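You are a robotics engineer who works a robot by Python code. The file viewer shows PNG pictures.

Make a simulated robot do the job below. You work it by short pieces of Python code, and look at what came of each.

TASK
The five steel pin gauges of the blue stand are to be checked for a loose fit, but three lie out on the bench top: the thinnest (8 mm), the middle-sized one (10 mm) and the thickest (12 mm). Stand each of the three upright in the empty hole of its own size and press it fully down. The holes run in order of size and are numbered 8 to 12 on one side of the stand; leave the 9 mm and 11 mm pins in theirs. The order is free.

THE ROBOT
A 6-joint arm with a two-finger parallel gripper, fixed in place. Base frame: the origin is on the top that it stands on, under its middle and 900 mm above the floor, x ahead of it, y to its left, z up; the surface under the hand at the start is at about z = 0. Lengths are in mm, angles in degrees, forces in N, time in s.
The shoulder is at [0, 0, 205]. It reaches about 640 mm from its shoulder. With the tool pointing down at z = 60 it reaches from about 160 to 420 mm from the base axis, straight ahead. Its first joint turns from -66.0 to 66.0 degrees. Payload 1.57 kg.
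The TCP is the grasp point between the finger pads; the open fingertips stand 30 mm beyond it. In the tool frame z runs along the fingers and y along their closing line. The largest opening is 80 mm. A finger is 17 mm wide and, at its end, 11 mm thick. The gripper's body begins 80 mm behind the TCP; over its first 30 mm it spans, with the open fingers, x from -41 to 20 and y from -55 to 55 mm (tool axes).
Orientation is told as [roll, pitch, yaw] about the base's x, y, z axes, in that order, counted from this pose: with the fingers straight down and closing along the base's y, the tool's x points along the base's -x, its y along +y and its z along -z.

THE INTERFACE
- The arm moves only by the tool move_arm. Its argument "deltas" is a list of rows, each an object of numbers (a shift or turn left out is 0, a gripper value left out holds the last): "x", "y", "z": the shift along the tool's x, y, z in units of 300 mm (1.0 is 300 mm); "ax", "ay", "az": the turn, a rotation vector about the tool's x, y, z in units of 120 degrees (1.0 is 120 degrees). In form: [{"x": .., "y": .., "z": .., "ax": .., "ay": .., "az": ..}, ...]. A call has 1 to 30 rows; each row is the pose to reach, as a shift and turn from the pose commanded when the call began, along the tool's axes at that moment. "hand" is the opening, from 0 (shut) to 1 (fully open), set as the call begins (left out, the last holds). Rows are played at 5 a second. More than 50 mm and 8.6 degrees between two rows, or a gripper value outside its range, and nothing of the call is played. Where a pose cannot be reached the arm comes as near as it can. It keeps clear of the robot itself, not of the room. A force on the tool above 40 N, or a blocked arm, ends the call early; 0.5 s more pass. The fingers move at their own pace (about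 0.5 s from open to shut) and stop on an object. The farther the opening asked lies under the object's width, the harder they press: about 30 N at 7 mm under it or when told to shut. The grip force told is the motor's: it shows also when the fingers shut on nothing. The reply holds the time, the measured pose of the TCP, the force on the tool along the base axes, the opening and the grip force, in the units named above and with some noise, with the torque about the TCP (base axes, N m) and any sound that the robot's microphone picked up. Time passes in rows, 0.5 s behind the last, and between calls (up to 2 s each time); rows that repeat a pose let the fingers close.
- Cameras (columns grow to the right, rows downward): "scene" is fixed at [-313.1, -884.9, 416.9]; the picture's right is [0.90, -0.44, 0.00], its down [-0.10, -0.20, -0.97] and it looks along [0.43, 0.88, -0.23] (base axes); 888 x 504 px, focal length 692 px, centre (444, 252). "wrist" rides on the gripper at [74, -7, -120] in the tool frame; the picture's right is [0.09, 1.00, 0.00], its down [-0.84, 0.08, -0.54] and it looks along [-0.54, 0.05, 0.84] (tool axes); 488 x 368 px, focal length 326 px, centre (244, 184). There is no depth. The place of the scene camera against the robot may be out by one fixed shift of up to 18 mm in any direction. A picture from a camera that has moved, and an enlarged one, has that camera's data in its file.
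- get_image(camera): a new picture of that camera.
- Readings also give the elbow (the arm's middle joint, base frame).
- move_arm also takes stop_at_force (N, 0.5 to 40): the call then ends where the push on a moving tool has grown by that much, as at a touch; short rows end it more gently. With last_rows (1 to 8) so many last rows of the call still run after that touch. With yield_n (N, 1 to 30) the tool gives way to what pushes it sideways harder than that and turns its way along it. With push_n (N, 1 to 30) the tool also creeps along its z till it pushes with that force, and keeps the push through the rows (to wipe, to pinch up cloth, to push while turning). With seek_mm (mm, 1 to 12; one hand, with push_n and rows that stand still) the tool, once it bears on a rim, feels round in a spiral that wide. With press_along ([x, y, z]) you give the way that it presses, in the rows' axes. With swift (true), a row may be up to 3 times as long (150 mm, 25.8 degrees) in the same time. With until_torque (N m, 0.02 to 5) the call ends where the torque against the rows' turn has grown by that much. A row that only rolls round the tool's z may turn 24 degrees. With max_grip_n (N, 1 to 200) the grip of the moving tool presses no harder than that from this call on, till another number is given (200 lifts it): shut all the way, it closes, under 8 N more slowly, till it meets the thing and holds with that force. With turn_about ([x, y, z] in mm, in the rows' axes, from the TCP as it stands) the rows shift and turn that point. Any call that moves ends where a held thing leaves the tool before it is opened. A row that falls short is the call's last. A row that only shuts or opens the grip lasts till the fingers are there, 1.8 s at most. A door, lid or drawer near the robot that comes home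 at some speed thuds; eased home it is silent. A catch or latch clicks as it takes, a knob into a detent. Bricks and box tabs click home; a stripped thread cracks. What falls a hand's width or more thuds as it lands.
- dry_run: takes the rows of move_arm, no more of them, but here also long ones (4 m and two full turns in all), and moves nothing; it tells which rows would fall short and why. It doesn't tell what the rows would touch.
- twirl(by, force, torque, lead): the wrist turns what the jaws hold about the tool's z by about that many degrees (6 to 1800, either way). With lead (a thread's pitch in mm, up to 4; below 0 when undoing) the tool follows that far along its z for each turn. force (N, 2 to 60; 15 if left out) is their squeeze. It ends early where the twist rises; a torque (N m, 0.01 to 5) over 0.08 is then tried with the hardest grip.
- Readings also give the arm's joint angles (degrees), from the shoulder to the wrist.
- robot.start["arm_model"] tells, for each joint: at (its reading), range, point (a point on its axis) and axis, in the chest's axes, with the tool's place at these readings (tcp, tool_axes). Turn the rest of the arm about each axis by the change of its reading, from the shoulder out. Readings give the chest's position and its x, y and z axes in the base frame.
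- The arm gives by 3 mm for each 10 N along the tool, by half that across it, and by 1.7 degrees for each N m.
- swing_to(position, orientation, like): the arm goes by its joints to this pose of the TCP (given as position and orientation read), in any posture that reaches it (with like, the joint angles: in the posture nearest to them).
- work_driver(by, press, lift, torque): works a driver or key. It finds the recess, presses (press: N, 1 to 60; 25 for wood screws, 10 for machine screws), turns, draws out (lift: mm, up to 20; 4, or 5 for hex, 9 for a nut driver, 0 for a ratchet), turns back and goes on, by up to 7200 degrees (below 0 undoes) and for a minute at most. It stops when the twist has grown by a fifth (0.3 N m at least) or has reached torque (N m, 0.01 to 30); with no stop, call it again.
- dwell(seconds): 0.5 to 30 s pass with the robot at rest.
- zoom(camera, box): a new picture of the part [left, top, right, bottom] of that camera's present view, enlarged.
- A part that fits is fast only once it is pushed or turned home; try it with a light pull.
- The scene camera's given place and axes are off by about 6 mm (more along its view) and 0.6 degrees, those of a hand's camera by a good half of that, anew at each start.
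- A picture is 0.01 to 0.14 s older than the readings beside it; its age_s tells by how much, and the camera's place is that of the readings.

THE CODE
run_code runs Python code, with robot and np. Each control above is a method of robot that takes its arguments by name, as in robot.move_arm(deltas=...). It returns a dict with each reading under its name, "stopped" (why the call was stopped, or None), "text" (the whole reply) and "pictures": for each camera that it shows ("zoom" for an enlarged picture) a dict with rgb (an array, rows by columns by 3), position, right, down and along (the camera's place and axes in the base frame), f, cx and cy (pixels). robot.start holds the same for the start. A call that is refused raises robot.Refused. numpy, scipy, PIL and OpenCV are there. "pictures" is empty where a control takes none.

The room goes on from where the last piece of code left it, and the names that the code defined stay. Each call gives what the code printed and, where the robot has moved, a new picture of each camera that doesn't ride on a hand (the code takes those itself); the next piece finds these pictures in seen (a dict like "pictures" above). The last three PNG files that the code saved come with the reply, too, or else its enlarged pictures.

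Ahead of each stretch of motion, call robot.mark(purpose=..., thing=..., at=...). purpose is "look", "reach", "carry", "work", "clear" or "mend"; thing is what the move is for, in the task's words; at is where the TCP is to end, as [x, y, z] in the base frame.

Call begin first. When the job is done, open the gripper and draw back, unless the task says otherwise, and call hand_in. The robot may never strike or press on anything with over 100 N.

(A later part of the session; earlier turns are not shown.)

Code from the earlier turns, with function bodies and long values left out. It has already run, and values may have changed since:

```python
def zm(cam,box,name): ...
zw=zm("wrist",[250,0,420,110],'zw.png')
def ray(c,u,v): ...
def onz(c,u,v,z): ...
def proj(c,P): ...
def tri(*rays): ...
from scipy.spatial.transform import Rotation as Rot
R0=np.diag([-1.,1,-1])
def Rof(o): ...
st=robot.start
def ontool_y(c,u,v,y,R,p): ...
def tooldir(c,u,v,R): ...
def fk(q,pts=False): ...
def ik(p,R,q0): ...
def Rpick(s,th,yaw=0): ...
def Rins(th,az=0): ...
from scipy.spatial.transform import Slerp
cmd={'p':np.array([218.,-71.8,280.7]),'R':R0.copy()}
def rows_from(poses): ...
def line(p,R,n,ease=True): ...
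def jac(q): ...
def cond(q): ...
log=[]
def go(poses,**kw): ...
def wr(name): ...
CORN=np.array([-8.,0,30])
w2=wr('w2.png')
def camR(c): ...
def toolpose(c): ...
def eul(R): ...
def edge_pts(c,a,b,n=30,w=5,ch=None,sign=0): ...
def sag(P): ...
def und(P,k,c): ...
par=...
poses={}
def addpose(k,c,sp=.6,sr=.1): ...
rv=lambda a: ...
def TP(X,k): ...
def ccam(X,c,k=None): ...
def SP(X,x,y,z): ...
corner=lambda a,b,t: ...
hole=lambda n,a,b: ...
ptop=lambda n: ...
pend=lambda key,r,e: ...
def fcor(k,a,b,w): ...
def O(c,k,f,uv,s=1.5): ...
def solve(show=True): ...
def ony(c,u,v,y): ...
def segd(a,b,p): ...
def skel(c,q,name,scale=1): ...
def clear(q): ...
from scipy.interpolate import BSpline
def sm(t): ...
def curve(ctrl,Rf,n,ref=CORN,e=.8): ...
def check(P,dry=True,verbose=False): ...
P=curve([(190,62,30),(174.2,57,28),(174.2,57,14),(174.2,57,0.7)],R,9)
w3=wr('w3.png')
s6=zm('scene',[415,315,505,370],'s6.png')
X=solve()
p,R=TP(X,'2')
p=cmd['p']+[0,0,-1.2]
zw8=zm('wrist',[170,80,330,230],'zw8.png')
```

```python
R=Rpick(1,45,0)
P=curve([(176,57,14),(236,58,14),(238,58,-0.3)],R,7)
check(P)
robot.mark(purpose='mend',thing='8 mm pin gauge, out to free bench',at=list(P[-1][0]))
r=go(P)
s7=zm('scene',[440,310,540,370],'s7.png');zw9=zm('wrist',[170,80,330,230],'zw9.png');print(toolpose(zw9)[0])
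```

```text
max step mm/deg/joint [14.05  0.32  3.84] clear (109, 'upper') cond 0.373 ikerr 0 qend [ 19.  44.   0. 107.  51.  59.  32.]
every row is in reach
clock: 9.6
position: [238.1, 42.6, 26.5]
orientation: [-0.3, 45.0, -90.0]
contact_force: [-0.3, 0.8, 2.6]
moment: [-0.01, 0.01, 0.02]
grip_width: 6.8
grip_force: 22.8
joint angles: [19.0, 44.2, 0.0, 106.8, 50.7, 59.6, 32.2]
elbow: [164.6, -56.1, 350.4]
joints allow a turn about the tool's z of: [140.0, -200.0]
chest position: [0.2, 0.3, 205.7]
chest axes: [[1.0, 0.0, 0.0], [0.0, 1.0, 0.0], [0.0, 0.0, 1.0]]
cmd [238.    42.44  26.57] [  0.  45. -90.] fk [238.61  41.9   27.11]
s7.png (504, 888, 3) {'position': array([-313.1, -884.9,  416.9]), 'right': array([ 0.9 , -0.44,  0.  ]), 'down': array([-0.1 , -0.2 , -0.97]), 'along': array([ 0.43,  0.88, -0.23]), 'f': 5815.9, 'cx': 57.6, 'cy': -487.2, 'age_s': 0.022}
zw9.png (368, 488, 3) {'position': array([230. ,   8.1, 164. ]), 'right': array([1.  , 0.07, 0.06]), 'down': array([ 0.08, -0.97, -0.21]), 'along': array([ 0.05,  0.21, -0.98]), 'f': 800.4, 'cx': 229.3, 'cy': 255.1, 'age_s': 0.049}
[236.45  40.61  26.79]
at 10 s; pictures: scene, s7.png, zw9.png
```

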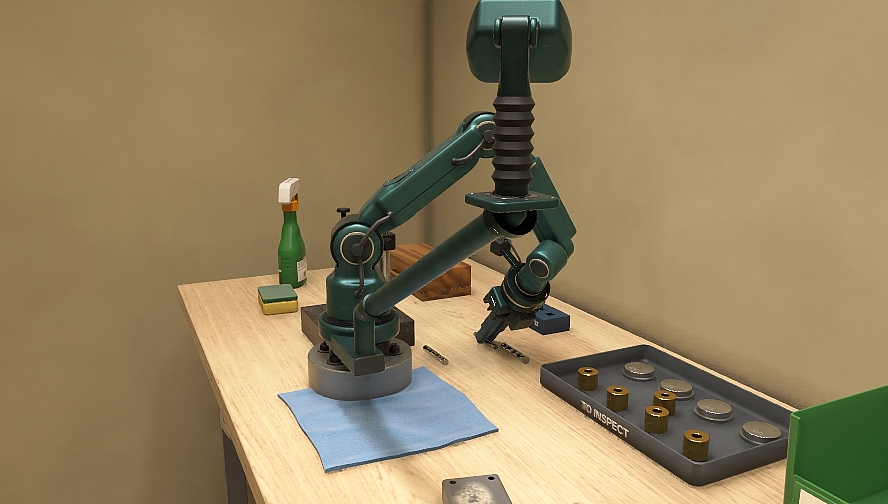

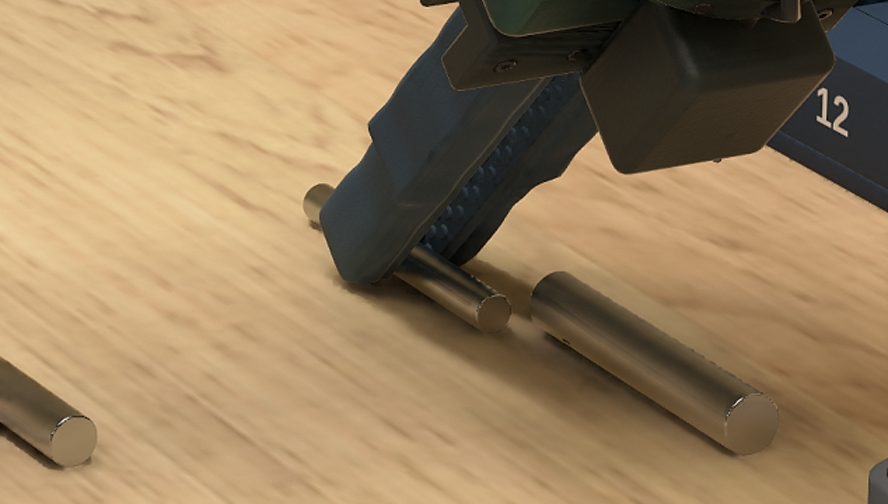

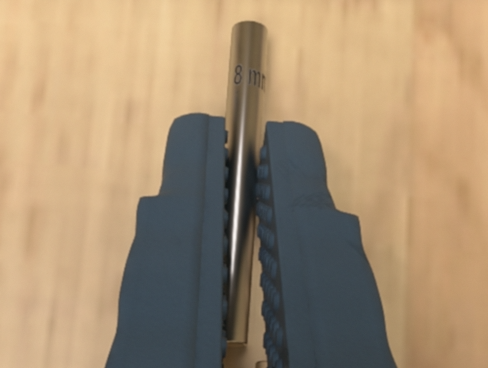

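```python
R=Rpick(1,45,2.3)
P=[(cmd['p'].copy(),cmd['R'].copy())]*2+curve([(238,58,27),(215,53,30),(155,39,30),(134.4,34,27),(134.4,34,0.3)],R,11)
check(P)
robot.mark(purpose='mend',thing='10 mm pin gauge that rolled near the dial stand',at=list(P[-1][0]))
r=go(P,hand=0.32)
w4=wr('w4.png');print(toolpose(w4)[0])
s8=zm('scene',[405,315,535,385],'s8.png')
```

```text
max step mm/deg/joint [18.99  0.29  4.46] clear (109, 'upper') cond 0.375 ikerr 0 qend [ 35.  38.   0. 130.  45.  53.  11.]
every row is in reach
clock: 13.0
position: [136.3, 18.7, 27.4]
orientation: [-0.1, 44.8, -87.7]
contact_force: [-0.2, 0.2, -0.1]
moment: [0.01, 0.03, -0.01]
grip_width: 26.0
grip_force: 0.1
joint angles: [34.6, 37.9, 0.0, 130.5, 45.3, 52.5, 11.8]
elbow: [130.3, -89.6, 369.3]
joints allow a turn about the tool's z of: [160.0, -180.0]
chest position: [0.2, 0.3, 205.7]
chest axes: [[1.0, 0.0, 0.0], [0.0, 1.0, 0.0], [0.0, 0.0, 1.0]]
cmd [135.02  18.46  27.17] [  0.   45.  -87.7] fk [135.29  18.79  27.65]
{'position': array([128.7, -14.4, 165. ]), 'right': array([0.99, 0.1 , 0.06]), 'down': array([ 0.11, -0.97, -0.21]), 'along': array([ 0.04,  0.21, -0.98]), 'f': 326.3, 'cx': 244.0, 'cy': 184.0, 'age_s': 0.04}
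[134.12  18.04  27.73]
s8.png (504, 888, 3) {'position': array([-313.1, -884.9,  416.9]), 'right': array([ 0.9 , -0.44,  0.  ]), 'down': array([-0.1 , -0.2 , -0.97]), 'along': array([ 0.43,  0.88, -0.23]), 'f': 4729.4, 'cx': 266.4, 'cy': -417.4, 'age_s': 0.047}
at 13 s; pictures: scene, w4.png, s8.png
```

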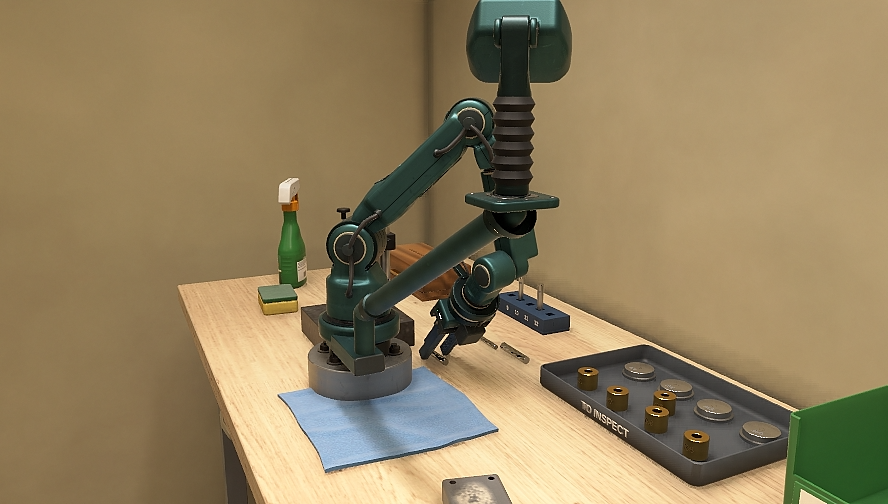

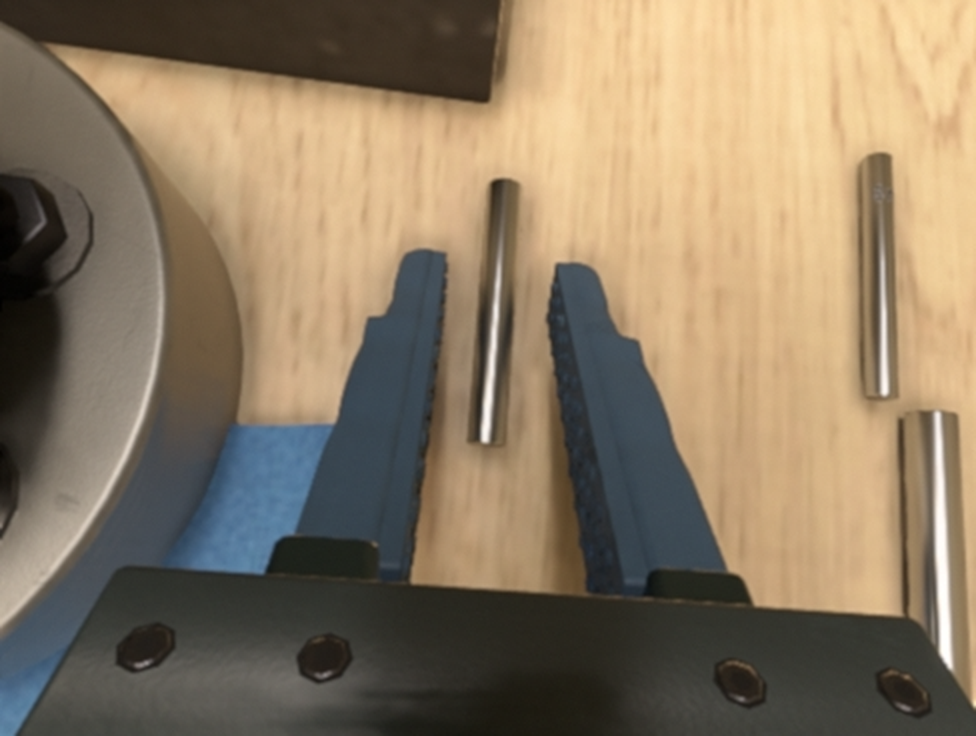

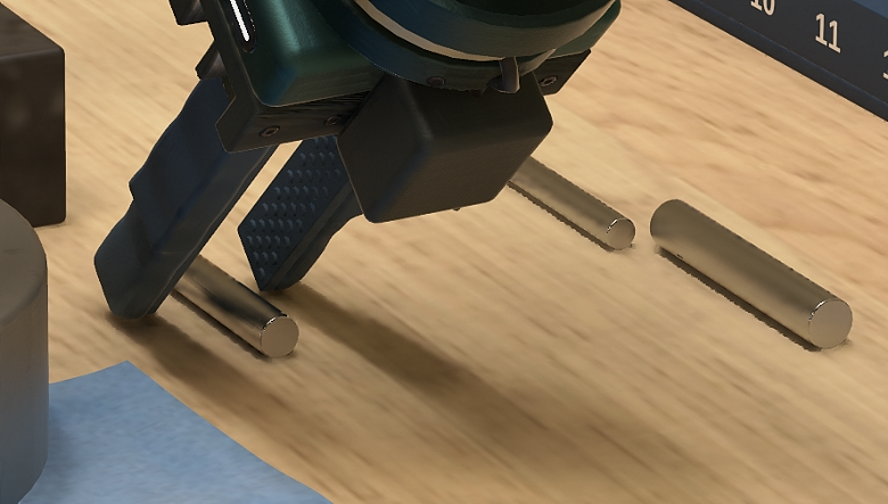

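```python
r=go([(cmd['p'].copy(),cmd['R'].copy())],hand=0)
assert 7<r['grip_width']<10.6
R=Rpick(1,45,0)
P=curve([(136,34,27),(175,22,29),(265,-7,29),(293,-14,27),(293,-14,0.3)],R,11)
check(P)
robot.mark(purpose='mend',thing='10 mm pin gauge, out to free bench',at=list(P[-1][0]))
r=go(P)
w5=wr('w5.png');print(toolpose(w5)[0])
s9=zm('scene',[470,305,590,385],'s9.png')
zw10=zm('wrist',[320,0,488,140],'zw10.png')
```

```text
clock: 14.1
position: [136.2, 18.7, 27.4]
orientation: [-0.1, 44.8, -87.7]
contact_force: [0.2, -0.2, 0.4]
mean force: [0.02, 0.06, 0.11]
moment: [0.01, 0.0, 0.0]
grip_width: 8.9
grip_force: 18.1
joint angles: [34.6, 37.9, 0.0, 130.5, 45.3, 52.5, 11.8]
elbow: [130.6, -87.8, 369.6]
joints allow a turn about the tool's z of: [160.0, -180.0]
chest position: [0.2, 0.3, 205.7]
chest axes: [[1.0, 0.0, 0.0], [0.0, 1.0, 0.0], [0.0, 0.0, 1.0]]
cmd [135.02  18.46  27.17] [  0.   45.  -87.7] fk [135.29  18.79  27.65]
max step mm/deg/joint [25.76  0.29  8.84] clear (109, 'upper') cond 0.316 ikerr 0 qend [27. 56.  0. 76. 41. 76. 43.]
every row is in reach
clock: 16.9
position: [293.3, -29.7, 27.9]
orientation: [-0.3, 45.0, -90.2]
contact_force: [-0.8, 0.6, -0.3]
moment: [0.0, -0.01, 0.0]
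grip_width: 8.9
grip_force: 18.2
joint angles: [26.6, 56.5, 0.0, 75.5, 40.5, 76.4, 43.3]
elbow: [180.9, -89.2, 316.5]
joints allow a turn about the tool's z of: [130.0, -210.0]
chest position: [0.2, 0.3, 205.7]
chest axes: [[1.0, 0.0, 0.0], [0.0, 1.0, 0.0], [0.0, 0.0, 1.0]]
cmd [293.   -29.56  27.17] [ -0.  45. -90.] fk [292.9  -29.92  28.08]
{'position': array([285.3, -63.3, 165. ]), 'right': array([1.  , 0.06, 0.06]), 'down': array([ 0.08, -0.97, -0.21]), 'along': array([ 0.05,  0.21, -0.98]), 'f': 326.3, 'cx': 244.0, 'cy': 184.0, 'age_s': 0.031}
[291.66 -30.69  27.81]
s9.png (504, 888, 3) {'position': array([-313.1, -884.9,  416.9]), 'right': array([ 0.9 , -0.44,  0.  ]), 'down': array([-0.1 , -0.2 , -0.97]), 'along': array([ 0.43,  0.88, -0.23]), 'f': 4361.9, 'cx': -97.8, 'cy': -333.9, 'age_s': 0.037}
zw10.png (368, 488, 3) {'position': array([285.3, -63.3, 165. ]), 'right': array([1.  , 0.06, 0.06]), 'down': array([ 0.08, -0.97, -0.21]), 'along': array([ 0.05,  0.21, -0.98]), 'f': 857.6, 'cx': -153.4, 'cy': 483.7, 'age_s': 0.031}
at 17 s; pictures: scene, w5.png, s9.png, zw10.png
```

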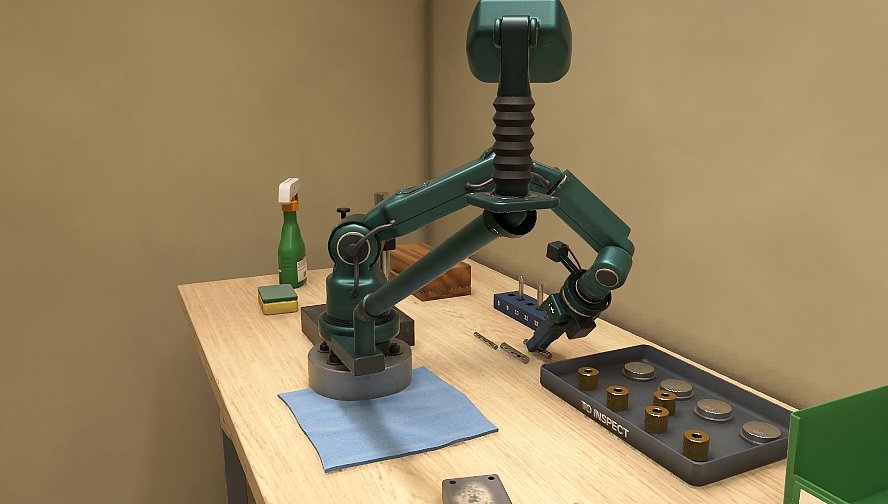

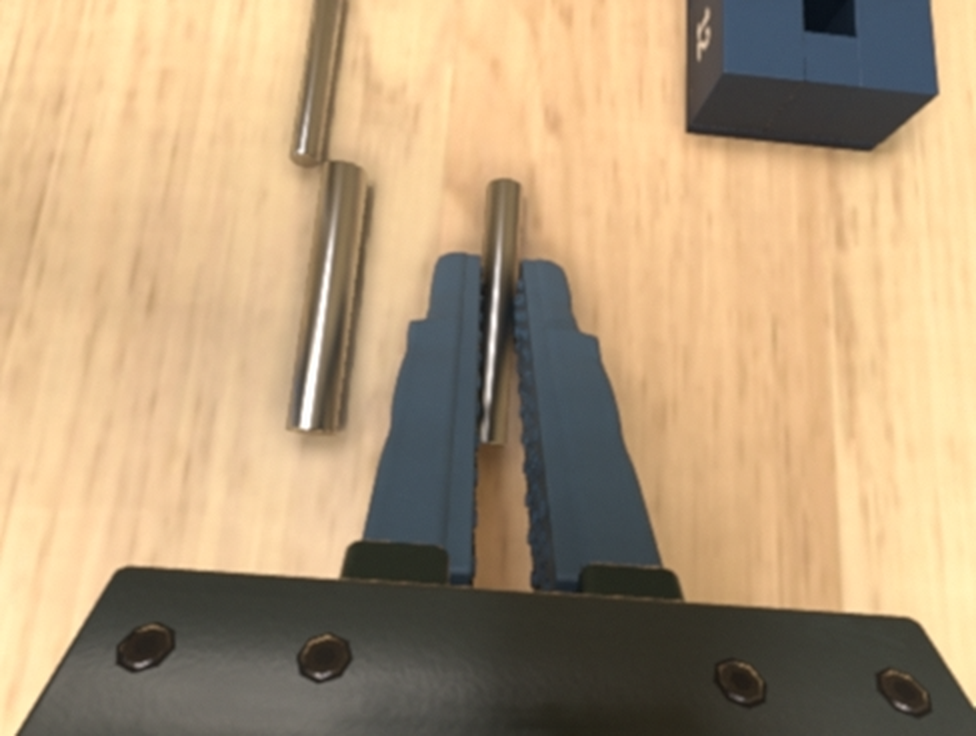

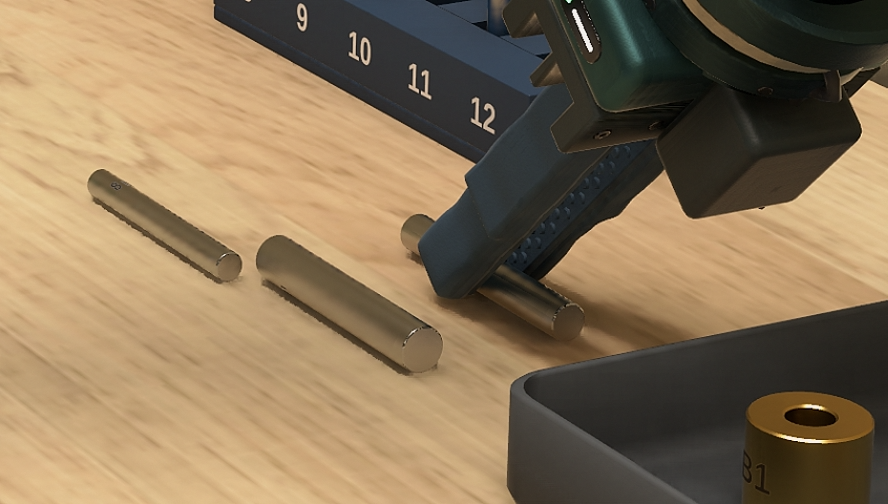

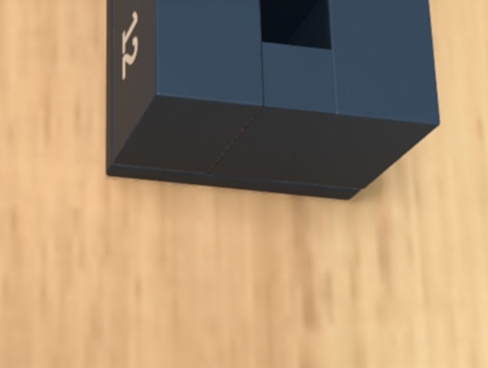

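```python
def addpose(k,c,r,sp=.5,sr=.1):
    p1,R1=toolpose(c);p2,R2=fk(r['joint angles'])
    poses[k]=(.3*p1+.55*p2+.15*np.array(r['position']),Rot.from_matrix([R1,R2]).mean().as_matrix());par['t'+k]=(np.zeros(6),np.array([sp]*3+[sr]*3))
addpose('0',zw,st);addpose('1',w2,log[0]);addpose('2',w3,log[1]);addpose('3',w4,log[4]);addpose('4',w5,log[-1])
par['c8']=(np.array([238.,60,0]),50)
for f,uv in [(pend('c8',4,-1),(881,397)),(pend('c8',4,1),(876,158)),(pend('a12',6,1),(931,412)),(pend('b10',5,-1),(487,442)),(pend('b10',5,1),(505,184))]: O(w4,'3',f,np.array(uv)/2,.7)
for f,uv in [(pend('c8',4,-1),(307,159)),(pend('a12',6,1),(345,168)),(pend('a12',6,-1),(311,430))]: O(w5,'4',f,np.array(uv)/2,.7)
for f,uv in [(corner(-1,-1,0),(107,175)),(corner(1,-1,0),(349,199)),(corner(-1,-1,1),(156,95)),(corner(1,-1,1),(440,124)),(hole(12,-1,-1),(261,41)),(hole(12,1,-1),(331,49))]: O(zw10,'4',f,uv)
O(s9,None,pend('c8',4,-1),(229,267));O(s9,None,pend('c8',4,1),(100,183))
O(s8,None,fcor('3',1,1,25.8),(237,229),2);O(s8,None,fcor('3',-1,1,25.8),(259,291),2)
X=solve(['sp','sr','wp','wr','stand','c8','a12','L'])
def Rturn(t): return rv([45-90*t,0,0])@rv([0,0,-90+180*t])@R0
print(np.abs(Rturn(0)-Rpick(1,45)).max(),np.abs(Rturn(1)-Rpick(-1,45)).max())
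g8=pend('c8',4,1)(X)+[0,-18,0]
robot.mark(purpose='clear',thing='10 mm pin gauge',at=list(cmd['p']))
r=go([(cmd['p']+[0,0,-.6],cmd['R'])],hand=0.3)
Pp=curve([(293,-14,32),(280,8,38),(248,58,38),(g8[0],g8[1],32),(g8[0],g8[1],16)],R0,30,ref=CORN,e=0)
P=[]
for i,(p,R) in enumerate(Pp):
    t=(i+1)/30;Rr=Rturn(.5*t+.5*sm(t));P.append((p+R@CORN-Rr@CORN,Rr))
check(P,verbose=True)
```

```text
sp [13.09 -2.73 -3.77] +- [2.67 3.05 1.99]
sr [-0.23  0.14 -0.03] +- [0.08 0.07 0.15]
wp [-1.88 -2.14 -3.48] +- [0.46 0.37 0.54]
wr [ 0.3   0.32 -0.29] +- [0.11 0.13 0.13]
stand [371.42 130.13   0.06 169.51  55.42  27.38  31.99  13.64  74.25] +- [0.54 0.56 0.18 0.52 0.25 0.19 0.11 0.12 0.39]
c8 [237.88  58.21   0.12] +- [0.37 0.42 0.37]
a12 [249.51 -14.69  -0.  ] +- [0.35 0.38 0.28]
L [69.76] +- [0.23]
rms 0.5389324945009151 []
2.220446049250313e-16 2.220446049250313e-16
clock: 17.7
position: [294.2, -29.4, 27.5]
orientation: [-0.3, 45.0, -90.2]
contact_force: [0.4, -0.2, -0.2]
moment: [-0.03, 0.01, 0.0]
grip_width: 24.0
grip_force: 0.1
joint angles: [26.6, 56.6, 0.0, 75.5, 40.5, 76.3, 43.3]
elbow: [180.5, -87.5, 311.1]
joints allow a turn about the tool's z of: [130.0, -210.0]
chest position: [0.2, 0.3, 205.7]
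chest axes: [[1.0, 0.0, 0.0], [0.0, 1.0, 0.0], [0.0, 0.0, 1.0]]
cmd [293.   -29.56  26.57] [ -0.  45. -90.] fk [292.88 -29.97  27.41]
[293. -14.   5.] [26. 54.  0. 78. 40. 75. 41.] (109, 'upper') 0.322 [ 293. -176.  187.]
[293. -14.   9.] [25. 52.  0. 80. 39. 73. 38.] (109, 'upper') 0.328 [ 292. -169.  198.]
[293. -13.  14.] [24. 49.  0. 82. 38. 71. 35.] (109, 'upper') 0.334 [ 291. -162.  208.]
[292. -13.  19.] [22. 46.  0. 84. 36. 69. 32.] (109, 'upper') 0.341 [ 290. -153.  219.]
[292. -12.  24.] [20. 43.  0. 87. 35. 67. 29.] (109, 'upper') 0.347 [ 289. -142.  230.]
[291. -10.  28.] [18. 40.  0. 90. 33. 65. 26.] (109, 'upper') 0.353 [ 287. -131.  240.]
[289.  -7.  32.] [16. 37.  0. 93. 31. 62. 23.] (109, 'upper') 0.359 [ 285. -117.  250.]
[287.  -4.  35.] [13. 34.  0. 96. 29. 59. 20.] (109, 'upper') 0.365 [ 282. -102.  258.]
[285.   0.  36.] [10. 32.  0. 99. 26. 56. 18.] (109, 'upper') 0.37 [279. -85. 264.]
[282.   4.  36.] [  6.  29.   0. 102.  23.  53.  16.] (109, 'upper') 0.375 [276. -68. 270.]
[280.   8.  37.] [  3.  27.   0. 105.  19.  50.  14.] (109, 'upper') 0.379 [273. -50. 274.]
[277.  12.  37.] [ -2.  25.   0. 108.  15.  48.  14.] (108, 'upper') 0.375 [270. -32. 277.]
[274.  17.  38.] [ -6.  24.   0. 110.  10.  46.  13.] (108, 'upper') 0.358 [267. -13. 280.]
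[272.  21.  38.] [-10.  23.   0. 112.   5.  44.  14.] (107, 'upper') 0.342 [264.   6. 281.]
[269.  25.  38.] [-14.  23.   0. 114.  -0.  44.  14.] (107, 'upper') 0.329 [261.  25. 282.]
[267.  29.  38.] [-18.  23.   0. 115.  -5.  44.  15.] (106, 'upper') 0.32 [259.  44. 282.]
[264.  33.  38.] [-22.  23.   0. 116. -10.  45.  15.] (105, 'upper') 0.317 [256.  63. 280.]
[261.  37.  38.] [-26.  24.   0. 116. -14.  46.  14.] (101, 'fore') 0.317 [254.  81. 278.]
[259.  41.  38.] [-30.  25.   0. 115. -17.  49.  13.] (89, 'fore') 0.32 [252. 100. 275.]
[256.  45.  38.] [-33.  27.   0. 114. -20.  51.  11.] (79, 'fore') 0.325 [250. 117. 271.]
[254.  49.  38.] [-36.  29.   0. 113. -22.  54.   8.] (70, 'fore') 0.33 [248. 135. 266.]
[251.  53.  37.] [-39.  31.   0. 111. -23.  57.   5.] (62, 'fore') 0.335 [246. 151. 261.]
[248.  57.  37.] [-42.  33.   0. 109. -24.  60.   1.] (56, 'fore') 0.339 [244. 167. 255.]
[246.  62.  36.] [-44.  35.   0. 107. -25.  63.  -2.] (51, 'fore') 0.342 [242. 182. 248.]
[243.  66.  35.] [-46.  38.   0. 104. -25.  66.  -6.] (48, 'fore') 0.343 [240. 197. 241.]
[241.  69.  33.] [-48.  41.   0. 102. -26.  69. -10.] (44, 'fore') 0.342 [239. 210. 233.]
[239.  72.  30.] [-49.  43.   0.  99. -26.  71. -13.] (42, 'fore') 0.339 [238. 221. 224.]
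[238.  74.  26.] [-50.  46.   0.  97. -26.  72. -16.] (39, 'fore') 0.335 [237. 230. 214.]
[238.  75.  21.] [-51.  49.   0.  95. -27.  74. -19.] (35, 'elb') 0.331 [237. 237. 204.]
[238.  75.  16.] [-52.  51.   0.  93. -27.  75. -22.] (30, 'elb') 0.326 [238. 242. 194.]
max step mm/deg/joint [6.18 8.38 5.28] clear (30, 'elb') cond 0.317 ikerr 0 qend [-52.  51.   0.  93. -27.  75. -22.]
every row is in reach
at 18 s; pictures: scene
```

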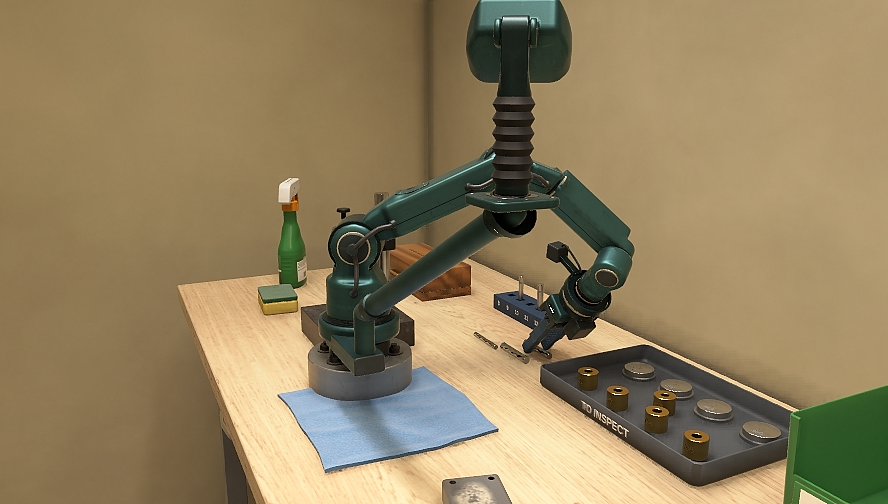

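```python
Rr=Rturn(.9993);P[-1]=(np.array([g8[0],g8[1],16])-Rr@CORN,Rr)
print(rows_from(P)[-2:])
robot.mark(purpose='reach',thing='8 mm pin gauge',at=list(np.array([g8[0],g8[1],.3])-Rr@CORN))
r=go(P)
w6=wr('w6.png');print(toolpose(w6)[0])
s10=zm('scene',[455,305,575,375],'s10.png')
```

```text
[{'x': 0.33183728458639006, 'y': -0.18503926675714358, 'z': 0.23015068750264453, 'ax': 1.031387045627516, 'ay': -0.02964997483241727, 'az': -1.0614631162954535}, {'x': 0.3217255810180044, 'y': -0.18401175659995522, 'z': 0.2448061509159949, 'ax': 1.0595515635934278, 'ay': -0.0011650382624205124, 'az': -1.060717242369151}]
clock: 24.3
position: [238.9, 89.7, 43.8]
orientation: [0.0, 45.0, 89.8]
contact_force: [-0.6, 0.8, 0.1]
moment: [-0.04, -0.02, 0.04]
grip_width: 24.0
grip_force: 0.0
joint angles: [-51.4, 51.3, 0.0, 93.5, -27.1, 75.0, -21.8]
elbow: [119.1, 150.3, 329.5]
joints allow a turn about the tool's z of: [190.0, -150.0]
chest position: [0.2, 0.3, 205.7]
chest axes: [[1.0, 0.0, 0.0], [0.0, 1.0, 0.0], [0.0, 0.0, 1.0]]
cmd [237.8   90.62  42.89] [-0.13 44.94 89.82] fk [238.29  89.82  43.43]
{'position': array([244. , 121.8, 180.1]), 'right': array([-1.  , -0.06,  0.07]), 'down': array([-0.08,  0.98, -0.21]), 'along': array([-0.05, -0.21, -0.98]), 'f': 326.3, 'cx': 244.0, 'cy': 184.0, 'age_s': 0.046}
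[236.92  89.24  42.93]
s10.png (504, 888, 3) {'position': array([-313.1, -884.9,  416.9]), 'right': array([ 0.9 , -0.44,  0.  ]), 'down': array([-0.1 , -0.2 , -0.97]), 'along': array([ 0.43,  0.88, -0.23]), 'f': 4985.0, 'cx': -67.2, 'cy': -381.6, 'age_s': 0.053}
at 24 s; pictures: scene, w6.png, s10.png
```

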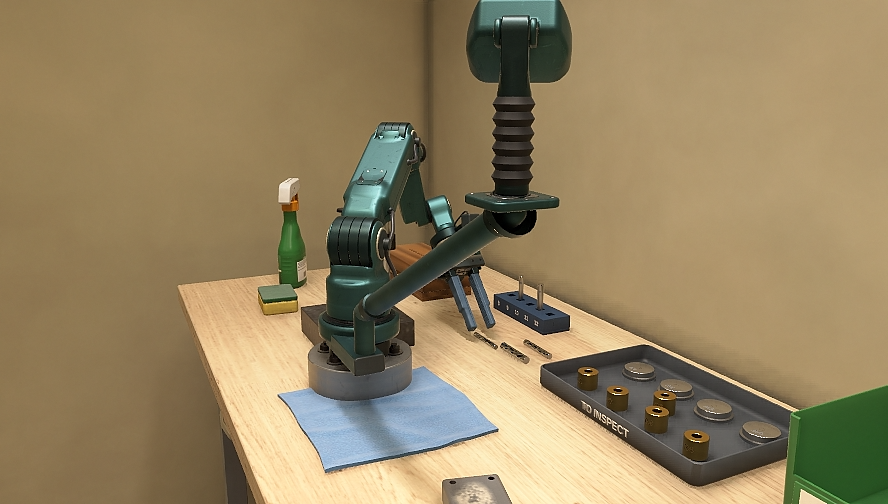

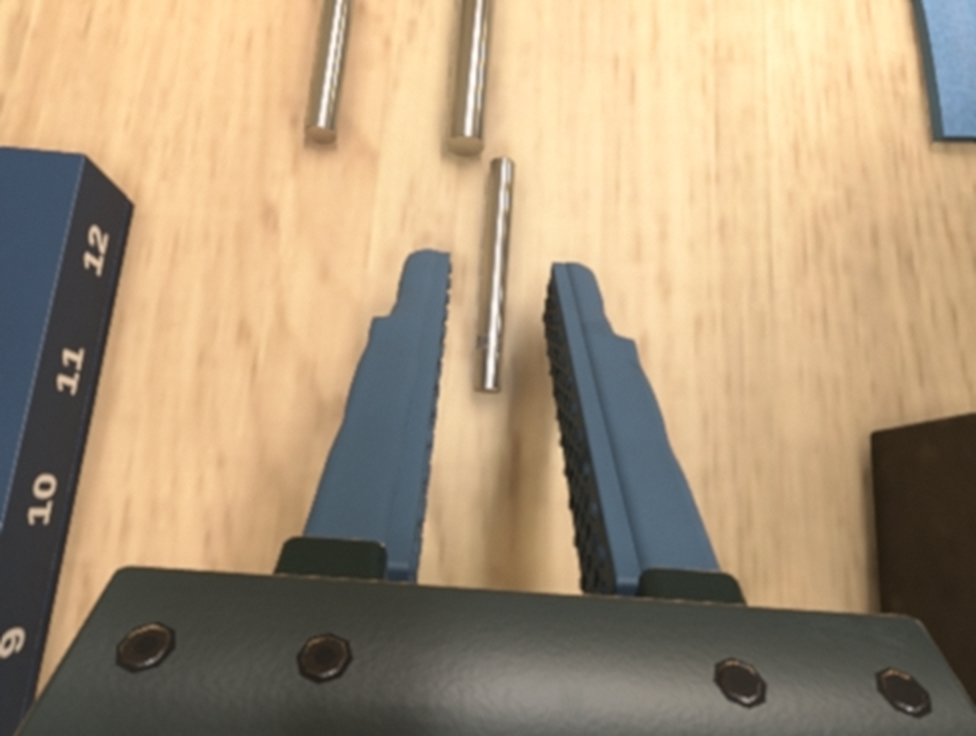

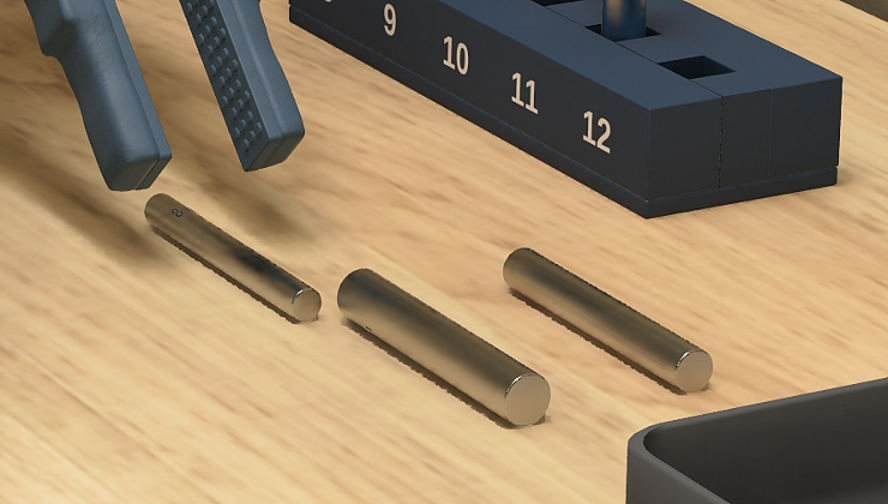

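```python
addpose('5',w6,log[-1]);par['c10']=(np.array([293.,-14,0]),50)
for f,uv in [(pend('c8',4,-1),(503,161)),(pend('c8',4,1),(487,390)),(pend('a12',6,1),(465,146)),(pend('c10',5,1),(320,135)),(corner(-1,-1,0),(134,206)),(corner(-1,-1,1),(85,154))]: O(w6,'5',f,np.array(uv)/2,.7)
for f,uv in [(fcor('5',-1,-1,24),(245,171)),(fcor('5',1,-1,24),(269,142)),(fcor('5',-1,1,24),(148,188)),(fcor('5',1,1,24),(172,156)),(pend('c10',5,-1),(693,371)),(pend('c10',5,1),(520,268))]: O(s10,None,f,uv,2)
X=solve(['wp','wr','stand','c8','c10','a12','t5'])
p,R=TP(X,'5');c=p+R@CORN;print('corner',c,eul(R))
g8=pend('c8',4,1)(X)+[0,-18,0];d=np.array([g8[0],g8[1],.35])-c;print(d)
assert np.abs(d[:2]).max()<2 and -17.5<d[2]<-15
P=line(cmd['p']+d,cmd['R'],5)
r=go(P)
r=go([(cmd['p'].copy(),cmd['R'].copy())],hand=0,max_grip_n=30)
zw11=zm('wrist',[170,55,330,215],'zw11.png')
s11=zm('scene',[455,305,545,365],'s11.png')
```

```text
wp [-1.9  -2.14 -3.56] +- [0.45 0.35 0.51]
wr [ 0.3   0.31 -0.29] +- [0.11 0.12 0.12]
stand [371.45 130.09   0.08 169.44  55.44  27.36  31.98  13.64  74.23] +- [0.5  0.48 0.17 0.51 0.25 0.18 0.11 0.12 0.39]
c8 [237.86  57.89   0.09] +- [0.3  0.32 0.31]
c10 [292.23 -14.68  -0.37] +- [0.5  0.52 0.56]
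a12 [249.56 -14.83   0.01] +- [0.32 0.32 0.27]
t5 [-0.12  0.22  0.17  0.01 -0.01 -0.06] +- [0.3  0.37 0.27 0.1  0.1  0.1 ]
rms 0.5400308148834783 []
corner [237.81  74.3   16.64] [ 0.   44.99 89.87]
[ -0.01   0.47 -16.29]
clock: 25.7
position: [237.6, 90.3, 27.0]
orientation: [0.0, 45.0, 89.8]
contact_force: [-1.0, 0.4, -0.1]
moment: [-0.01, 0.03, -0.02]
grip_width: 24.0
grip_force: 0.1
joint angles: [-51.5, 54.3, 0.0, 92.9, -27.3, 72.9, -20.6]
elbow: [122.2, 154.1, 316.9]
joints allow a turn about the tool's z of: [190.0, -150.0]
chest position: [0.2, 0.3, 205.7]
chest axes: [[1.0, 0.0, 0.0], [0.0, 1.0, 0.0], [0.0, 0.0, 1.0]]
cmd [237.79  91.1   26.6 ] [-0.13 44.94 89.82] fk [238.    90.74  27.3 ]
clock: 26.2
position: [237.4, 90.3, 26.8]
orientation: [0.0, 45.0, 89.8]
contact_force: [-0.3, -0.7, -0.7]
mean force: [-0.03, 0.02, 0.39]
moment: [-0.03, 0.01, 0.01]
grip_width: 6.6
grip_force: 29.8
joint angles: [-51.5, 54.3, 0.0, 92.9, -27.3, 72.9, -20.6]
elbow: [122.2, 154.1, 316.9]
joints allow a turn about the tool's z of: [190.0, -150.0]
chest position: [0.2, 0.3, 205.7]
chest axes: [[1.0, 0.0, 0.0], [0.0, 1.0, 0.0], [0.0, 0.0, 1.0]]
cmd [237.79  91.1   26.6 ] [-0.13 44.94 89.82] fk [238.    90.74  27.3 ]
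zw11.png (368, 488, 3) {'position': array([243.8, 124.2, 163.4]), 'right': array([-1.  , -0.06,  0.07]), 'down': array([-0.07,  0.98, -0.21]), 'along': array([-0.05, -0.21, -0.98]), 'f': 750.4, 'cx': 230.2, 'cy': 296.7, 'age_s': 0.025}
s11.png (504, 888, 3) {'position': array([-313.1, -884.9,  416.9]), 'right': array([ 0.9 , -0.44,  0.  ]), 'down': array([-0.1 , -0.2 , -0.97]), 'along': array([ 0.43,  0.88, -0.23]), 'f': 5815.9, 'cx': -26.4, 'cy': -445.2, 'age_s': 0.031}
at 26 s; pictures: scene, zw11.png, s11.png
```

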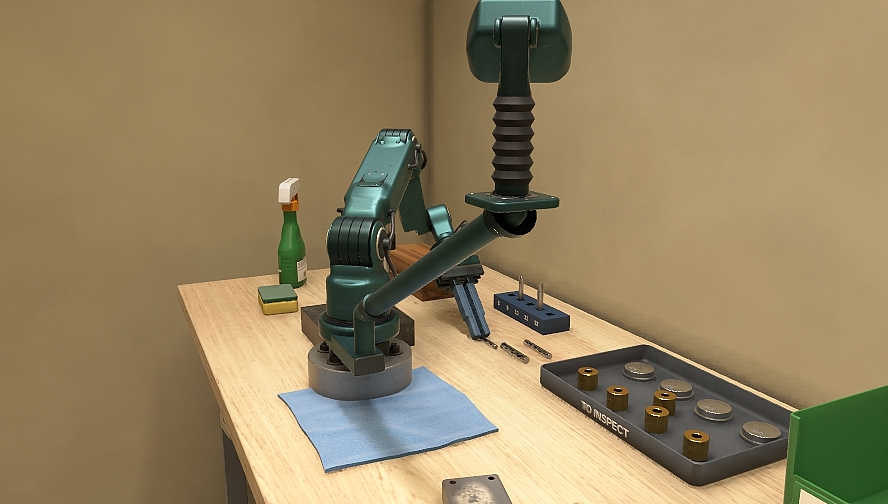

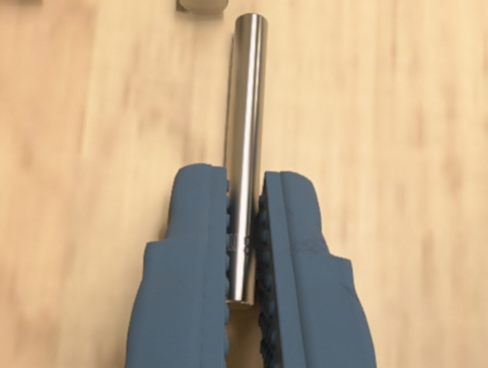

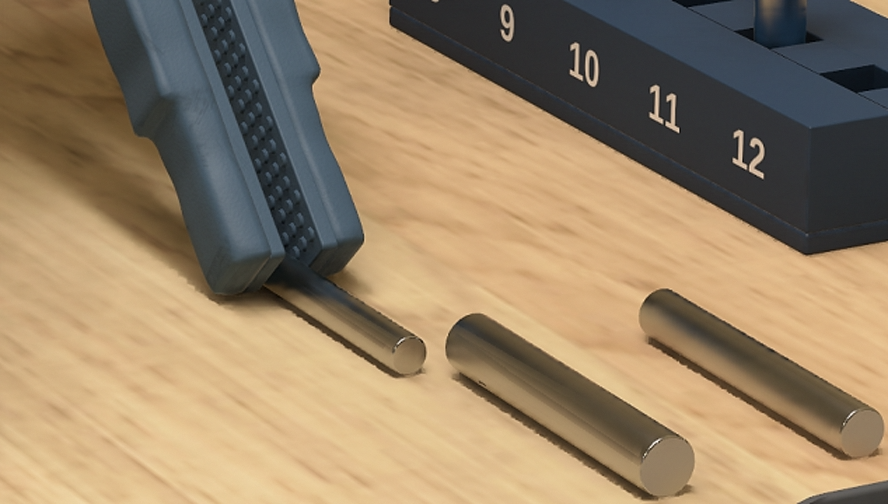

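```python
def inhand(key,r_):
    p,R=fk(log[-1]['joint angles']);p=p+[-.3,0,-.05]
    tip=R.T@(pend(key,r_,-1)(X)-p);top=R.T@(pend(key,r_,1)(X)-p);tip[1]=top[1]=0
    return tip,top
TIP,TOP=inhand('c8',4);print(TIP,TOP)
def hc(n): return hole(n,0,0)(X)
Ri=Rins(45,-20)
def carry_path(n,Ri,N=22,hov=7):
    c0=cmd['p']+cmd['R']@CORN;c1=hc(n)+[0,0,hov]-Ri@TIP+Ri@CORN
    Pp=curve([c0+[0,0,55],.7*c0+.3*c1+[0,0,75],c1+[-55,-3,22],c1+[0,0,18],c1],R0,N,e=.8)
    sl=Slerp([0,1],Rot.from_matrix([cmd['R'],Ri]));P=[]
    for i,(p,R) in enumerate(Pp):
        t=np.clip((i+1-1.5)/(N-2.5),0,1);Rr=sl(min(1,.45*t+.55*sm(t))).as_matrix();P.append((p+R@CORN-Rr@CORN,Rr))
    return P
P=carry_path(8,Ri,24)
check(P,verbose=True)
print(np.array([p+R@TIP for p,R in P]).round())
```

```text
[31.47  0.   64.33] [-17.87   0.    15.01]
[238.  76.   3.] [-52.  54.   0.  93. -27.  73. -21.] (25, 'elb') 0.321 [238. 242. 181.]
[238.  76.   8.] [-51.  52.   0.  94. -27.  73. -20.] (28, 'elb') 0.324 [238. 240. 189.]
[238.  76.  16.] [-51.  49.   0.  96. -27.  72. -17.] (34, 'elb') 0.329 [237. 235. 200.]
[239.  77.  24.] [-51.  46.   0.  98. -26.  72. -15.] (39, 'fore') 0.334 [236. 230. 214.]
[240.  78.  34.] [-50.  42.   0.  99. -26.  71. -11.] (42, 'fore') 0.339 [235. 223. 230.]
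[243.  80.  46.] [-49.  39.   0. 101. -25.  70.  -8.] (47, 'fore') 0.343 [234. 217. 248.]
[246.  83.  57.] [-49.  35.   0. 102. -25.  70.  -4.] (52, 'fore') 0.345 [232. 211. 265.]
[252.  88.  69.] [-48.  32.   0. 102. -24.  70.   1.] (57, 'rail') 0.344 [231. 206. 282.]
[260.  94.  79.] [-48.  29.   0. 101. -24.  69.   6.] (63, 'rail') 0.34 [231. 202. 296.]
[268. 103.  88.] [-48.  28.   0. 100. -24.  68.  12.] (70, 'rail') 0.333 [230. 201. 308.]
[277. 113.  95.] [-49.  26.   0. 100. -25.  67.  18.] (69, 'cam') 0.326 [228. 202. 317.]
[285. 126. 100.] [-49.  26.   0.  99. -26.  65.  26.] (59, 'cam') 0.318 [224. 205. 322.]
[293. 139. 103.] [-51.  26.   0.  99. -28.  62.  35.] (49, 'cam') 0.309 [219. 211. 324.]
[300. 152. 105.] [-52.  26.   0.  99. -30.  60.  45.] (41, 'cam') 0.299 [213. 218. 323.]
[308. 165. 106.] [-54.  27.   0. 100. -33.  58.  55.] (36, 'cam') 0.288 [208. 226. 320.]
[317. 176. 107.] [-55.  28.   0. 100. -37.  56.  65.] (38, 'cam') 0.277 [205. 233. 316.]
[327. 185. 107.] [-55.  29.   0.  99. -41.  54.  75.] (45, 'cam') 0.266 [204. 240. 310.]
[339. 190. 107.] [-55.  31.   0.  99. -45.  52.  84.] (50, 'cam') 0.255 [204. 245. 303.]
[350. 191. 106.] [-55.  32.   0. 100. -50.  50.  93.] (55, 'fore') 0.245 [207. 246. 296.]
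[360. 192. 104.] [-54.  34.   0. 100. -55.  49. 102.] (51, 'fore') 0.236 [209. 248. 287.]
[368. 192. 100.] [-54.  35.   0. 101. -59.  48. 110.] (46, 'fore') 0.23 [210. 250. 277.]
[373. 193.  95.] [-53.  37.   0. 102. -63.  48. 118.] (42, 'fore') 0.227 [209. 252. 266.]
[375. 193.  90.] [-54.  38.   0. 103. -67.  47. 125.] (37, 'fore') 0.226 [207. 254. 257.]
[375. 193.  87.] [-53.  39.   0. 103. -68.  47. 126.] (36, 'fore') 0.224 [207. 254. 253.]
max step mm/deg/joint [14.28  7.82 10.12] clear (25, 'elb') cond 0.224 ikerr 0 qend [-53.  39.   0. 103. -68.  47. 126.]
every row is in reach
[[238.  23.   7.]
 [237.  23.  11.]
 [235.  24.  17.]
 [233.  25.  24.]
 [232.  26.  31.]
 [231.  29.  40.]
 [232.  34.  48.]
 [234.  40.  56.]
 [240.  49.  62.]
 [246.  61.  66.]
 [254.  75.  69.]
 [261.  90.  69.]
 [269. 107.  69.]
 [277. 125.  67.]
 [286. 142.  64.]
 [296. 157.  62.]
 [309. 170.  60.]
 [323. 179.  58.]
 [337. 184.  56.]
 [350. 187.  53.]
 [361. 190.  49.]
 [368. 192.  43.]
 [371. 194.  38.]
 [371. 194.  34.]]
at 26 s; pictures: scene
```

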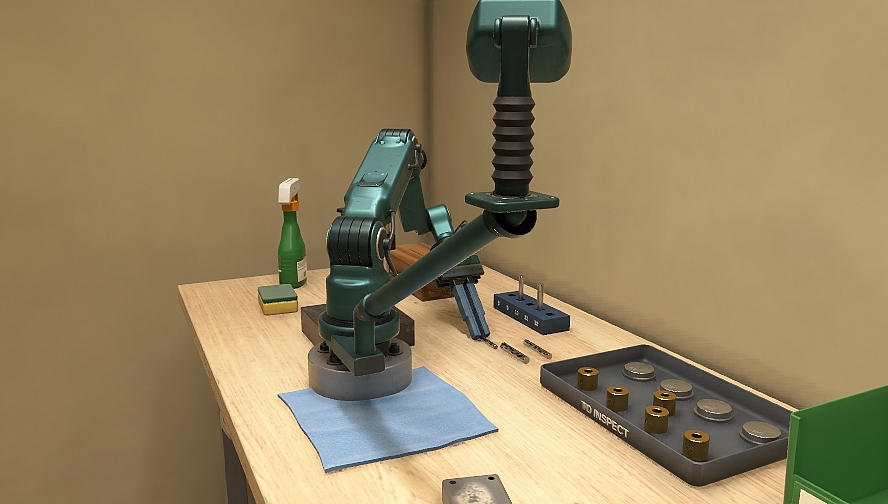

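```python
def carry_path(n,Ri,N=22,hov=7,mid=(22,0,75),pre=(-50,-3,20)):
    c0=cmd['p']+cmd['R']@CORN;c1=hc(n)+[0,0,hov]-Ri@TIP+Ri@CORN
    Pp=curve([c0+[0,0,50],.7*c0+.3*c1+mid,c1+pre,c1+[0,0,17],c1],R0,N,e=.8)
    sl=Slerp([0,1],Rot.from_matrix([cmd['R'],Ri]));P=[]
    for i,(p,R) in enumerate(Pp):
        t=np.clip((i+1-1.5)/(N-2.5),0,1);Rr=sl(min(1,.45*t+.55*sm(t))).as_matrix();P.append((p+R@CORN-Rr@CORN,Rr))
    return P
P=carry_path(8,Ri,24);check(P,dry=False)
robot.mark(purpose='carry',thing='8 mm pin gauge',at=list(hc(8)+[0,0,-23]-Ri@TIP))
r=go(P)
w7=wr('w7.png')
zw12=zm('wrist',[170,35,330,155],'zw12.png')
s12=zm('scene',[470,240,580,330],'s12.png')
```

```text
max step mm/deg/joint [14.2   7.82 10.83] clear (25, 'elb') cond 0.224 ikerr 0 qend [-53.  39.   0. 103. -68.  47. 126.]
clock: 31.7
position: [350.8, 201.5, 103.1]
orientation: [0.0, -44.9, -20.2]
contact_force: [0.3, 0.3, -0.9]
moment: [-0.01, 0.01, 0.02]
grip_width: 6.6
grip_force: 30.1
joint angles: [-53.2, 38.5, 0.0, 102.9, -67.2, 47.1, 125.4]
elbow: [93.4, 127.8, 366.4]
joints allow a turn about the tool's z of: [40.0, -290.0]
chest position: [0.2, 0.3, 205.7]
chest axes: [[1.0, 0.0, 0.0], [0.0, 1.0, 0.0], [0.0, 0.0, 1.0]]
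cmd [349.53 202.   102.1 ] [  0. -45. -20.] fk [350.37 201.07 102.94]
{'position': array([217.8, 241.1, 137. ]), 'right': array([ 0.28,  0.96, -0.06]), 'down': array([ 0.23, -0.  ,  0.97]), 'along': array([ 0.93, -0.29, -0.22]), 'f': 326.3, 'cx': 244.0, 'cy': 184.0, 'age_s': 0.028}
zw12.png (368, 488, 3) {'position': array([217.8, 241.1, 137. ]), 'right': array([ 0.28,  0.96, -0.06]), 'down': array([ 0.23, -0.  ,  0.97]), 'along': array([ 0.93, -0.29, -0.22]), 'f': 995.1, 'cx': 225.7, 'cy': 455.4, 'age_s': 0.028}
s12.png (504, 888, 3) {'position': array([-313.1, -884.9,  416.9]), 'right': array([ 0.9 , -0.44,  0.  ]), 'down': array([-0.1 , -0.2 , -0.97]), 'along': array([ 0.43,  0.88, -0.23]), 'f': 3877.2, 'cx': -9.6, 'cy': 67.2, 'age_s': 0.035}
at 32 s; pictures: scene, w7.png, zw12.png, s12.png
```

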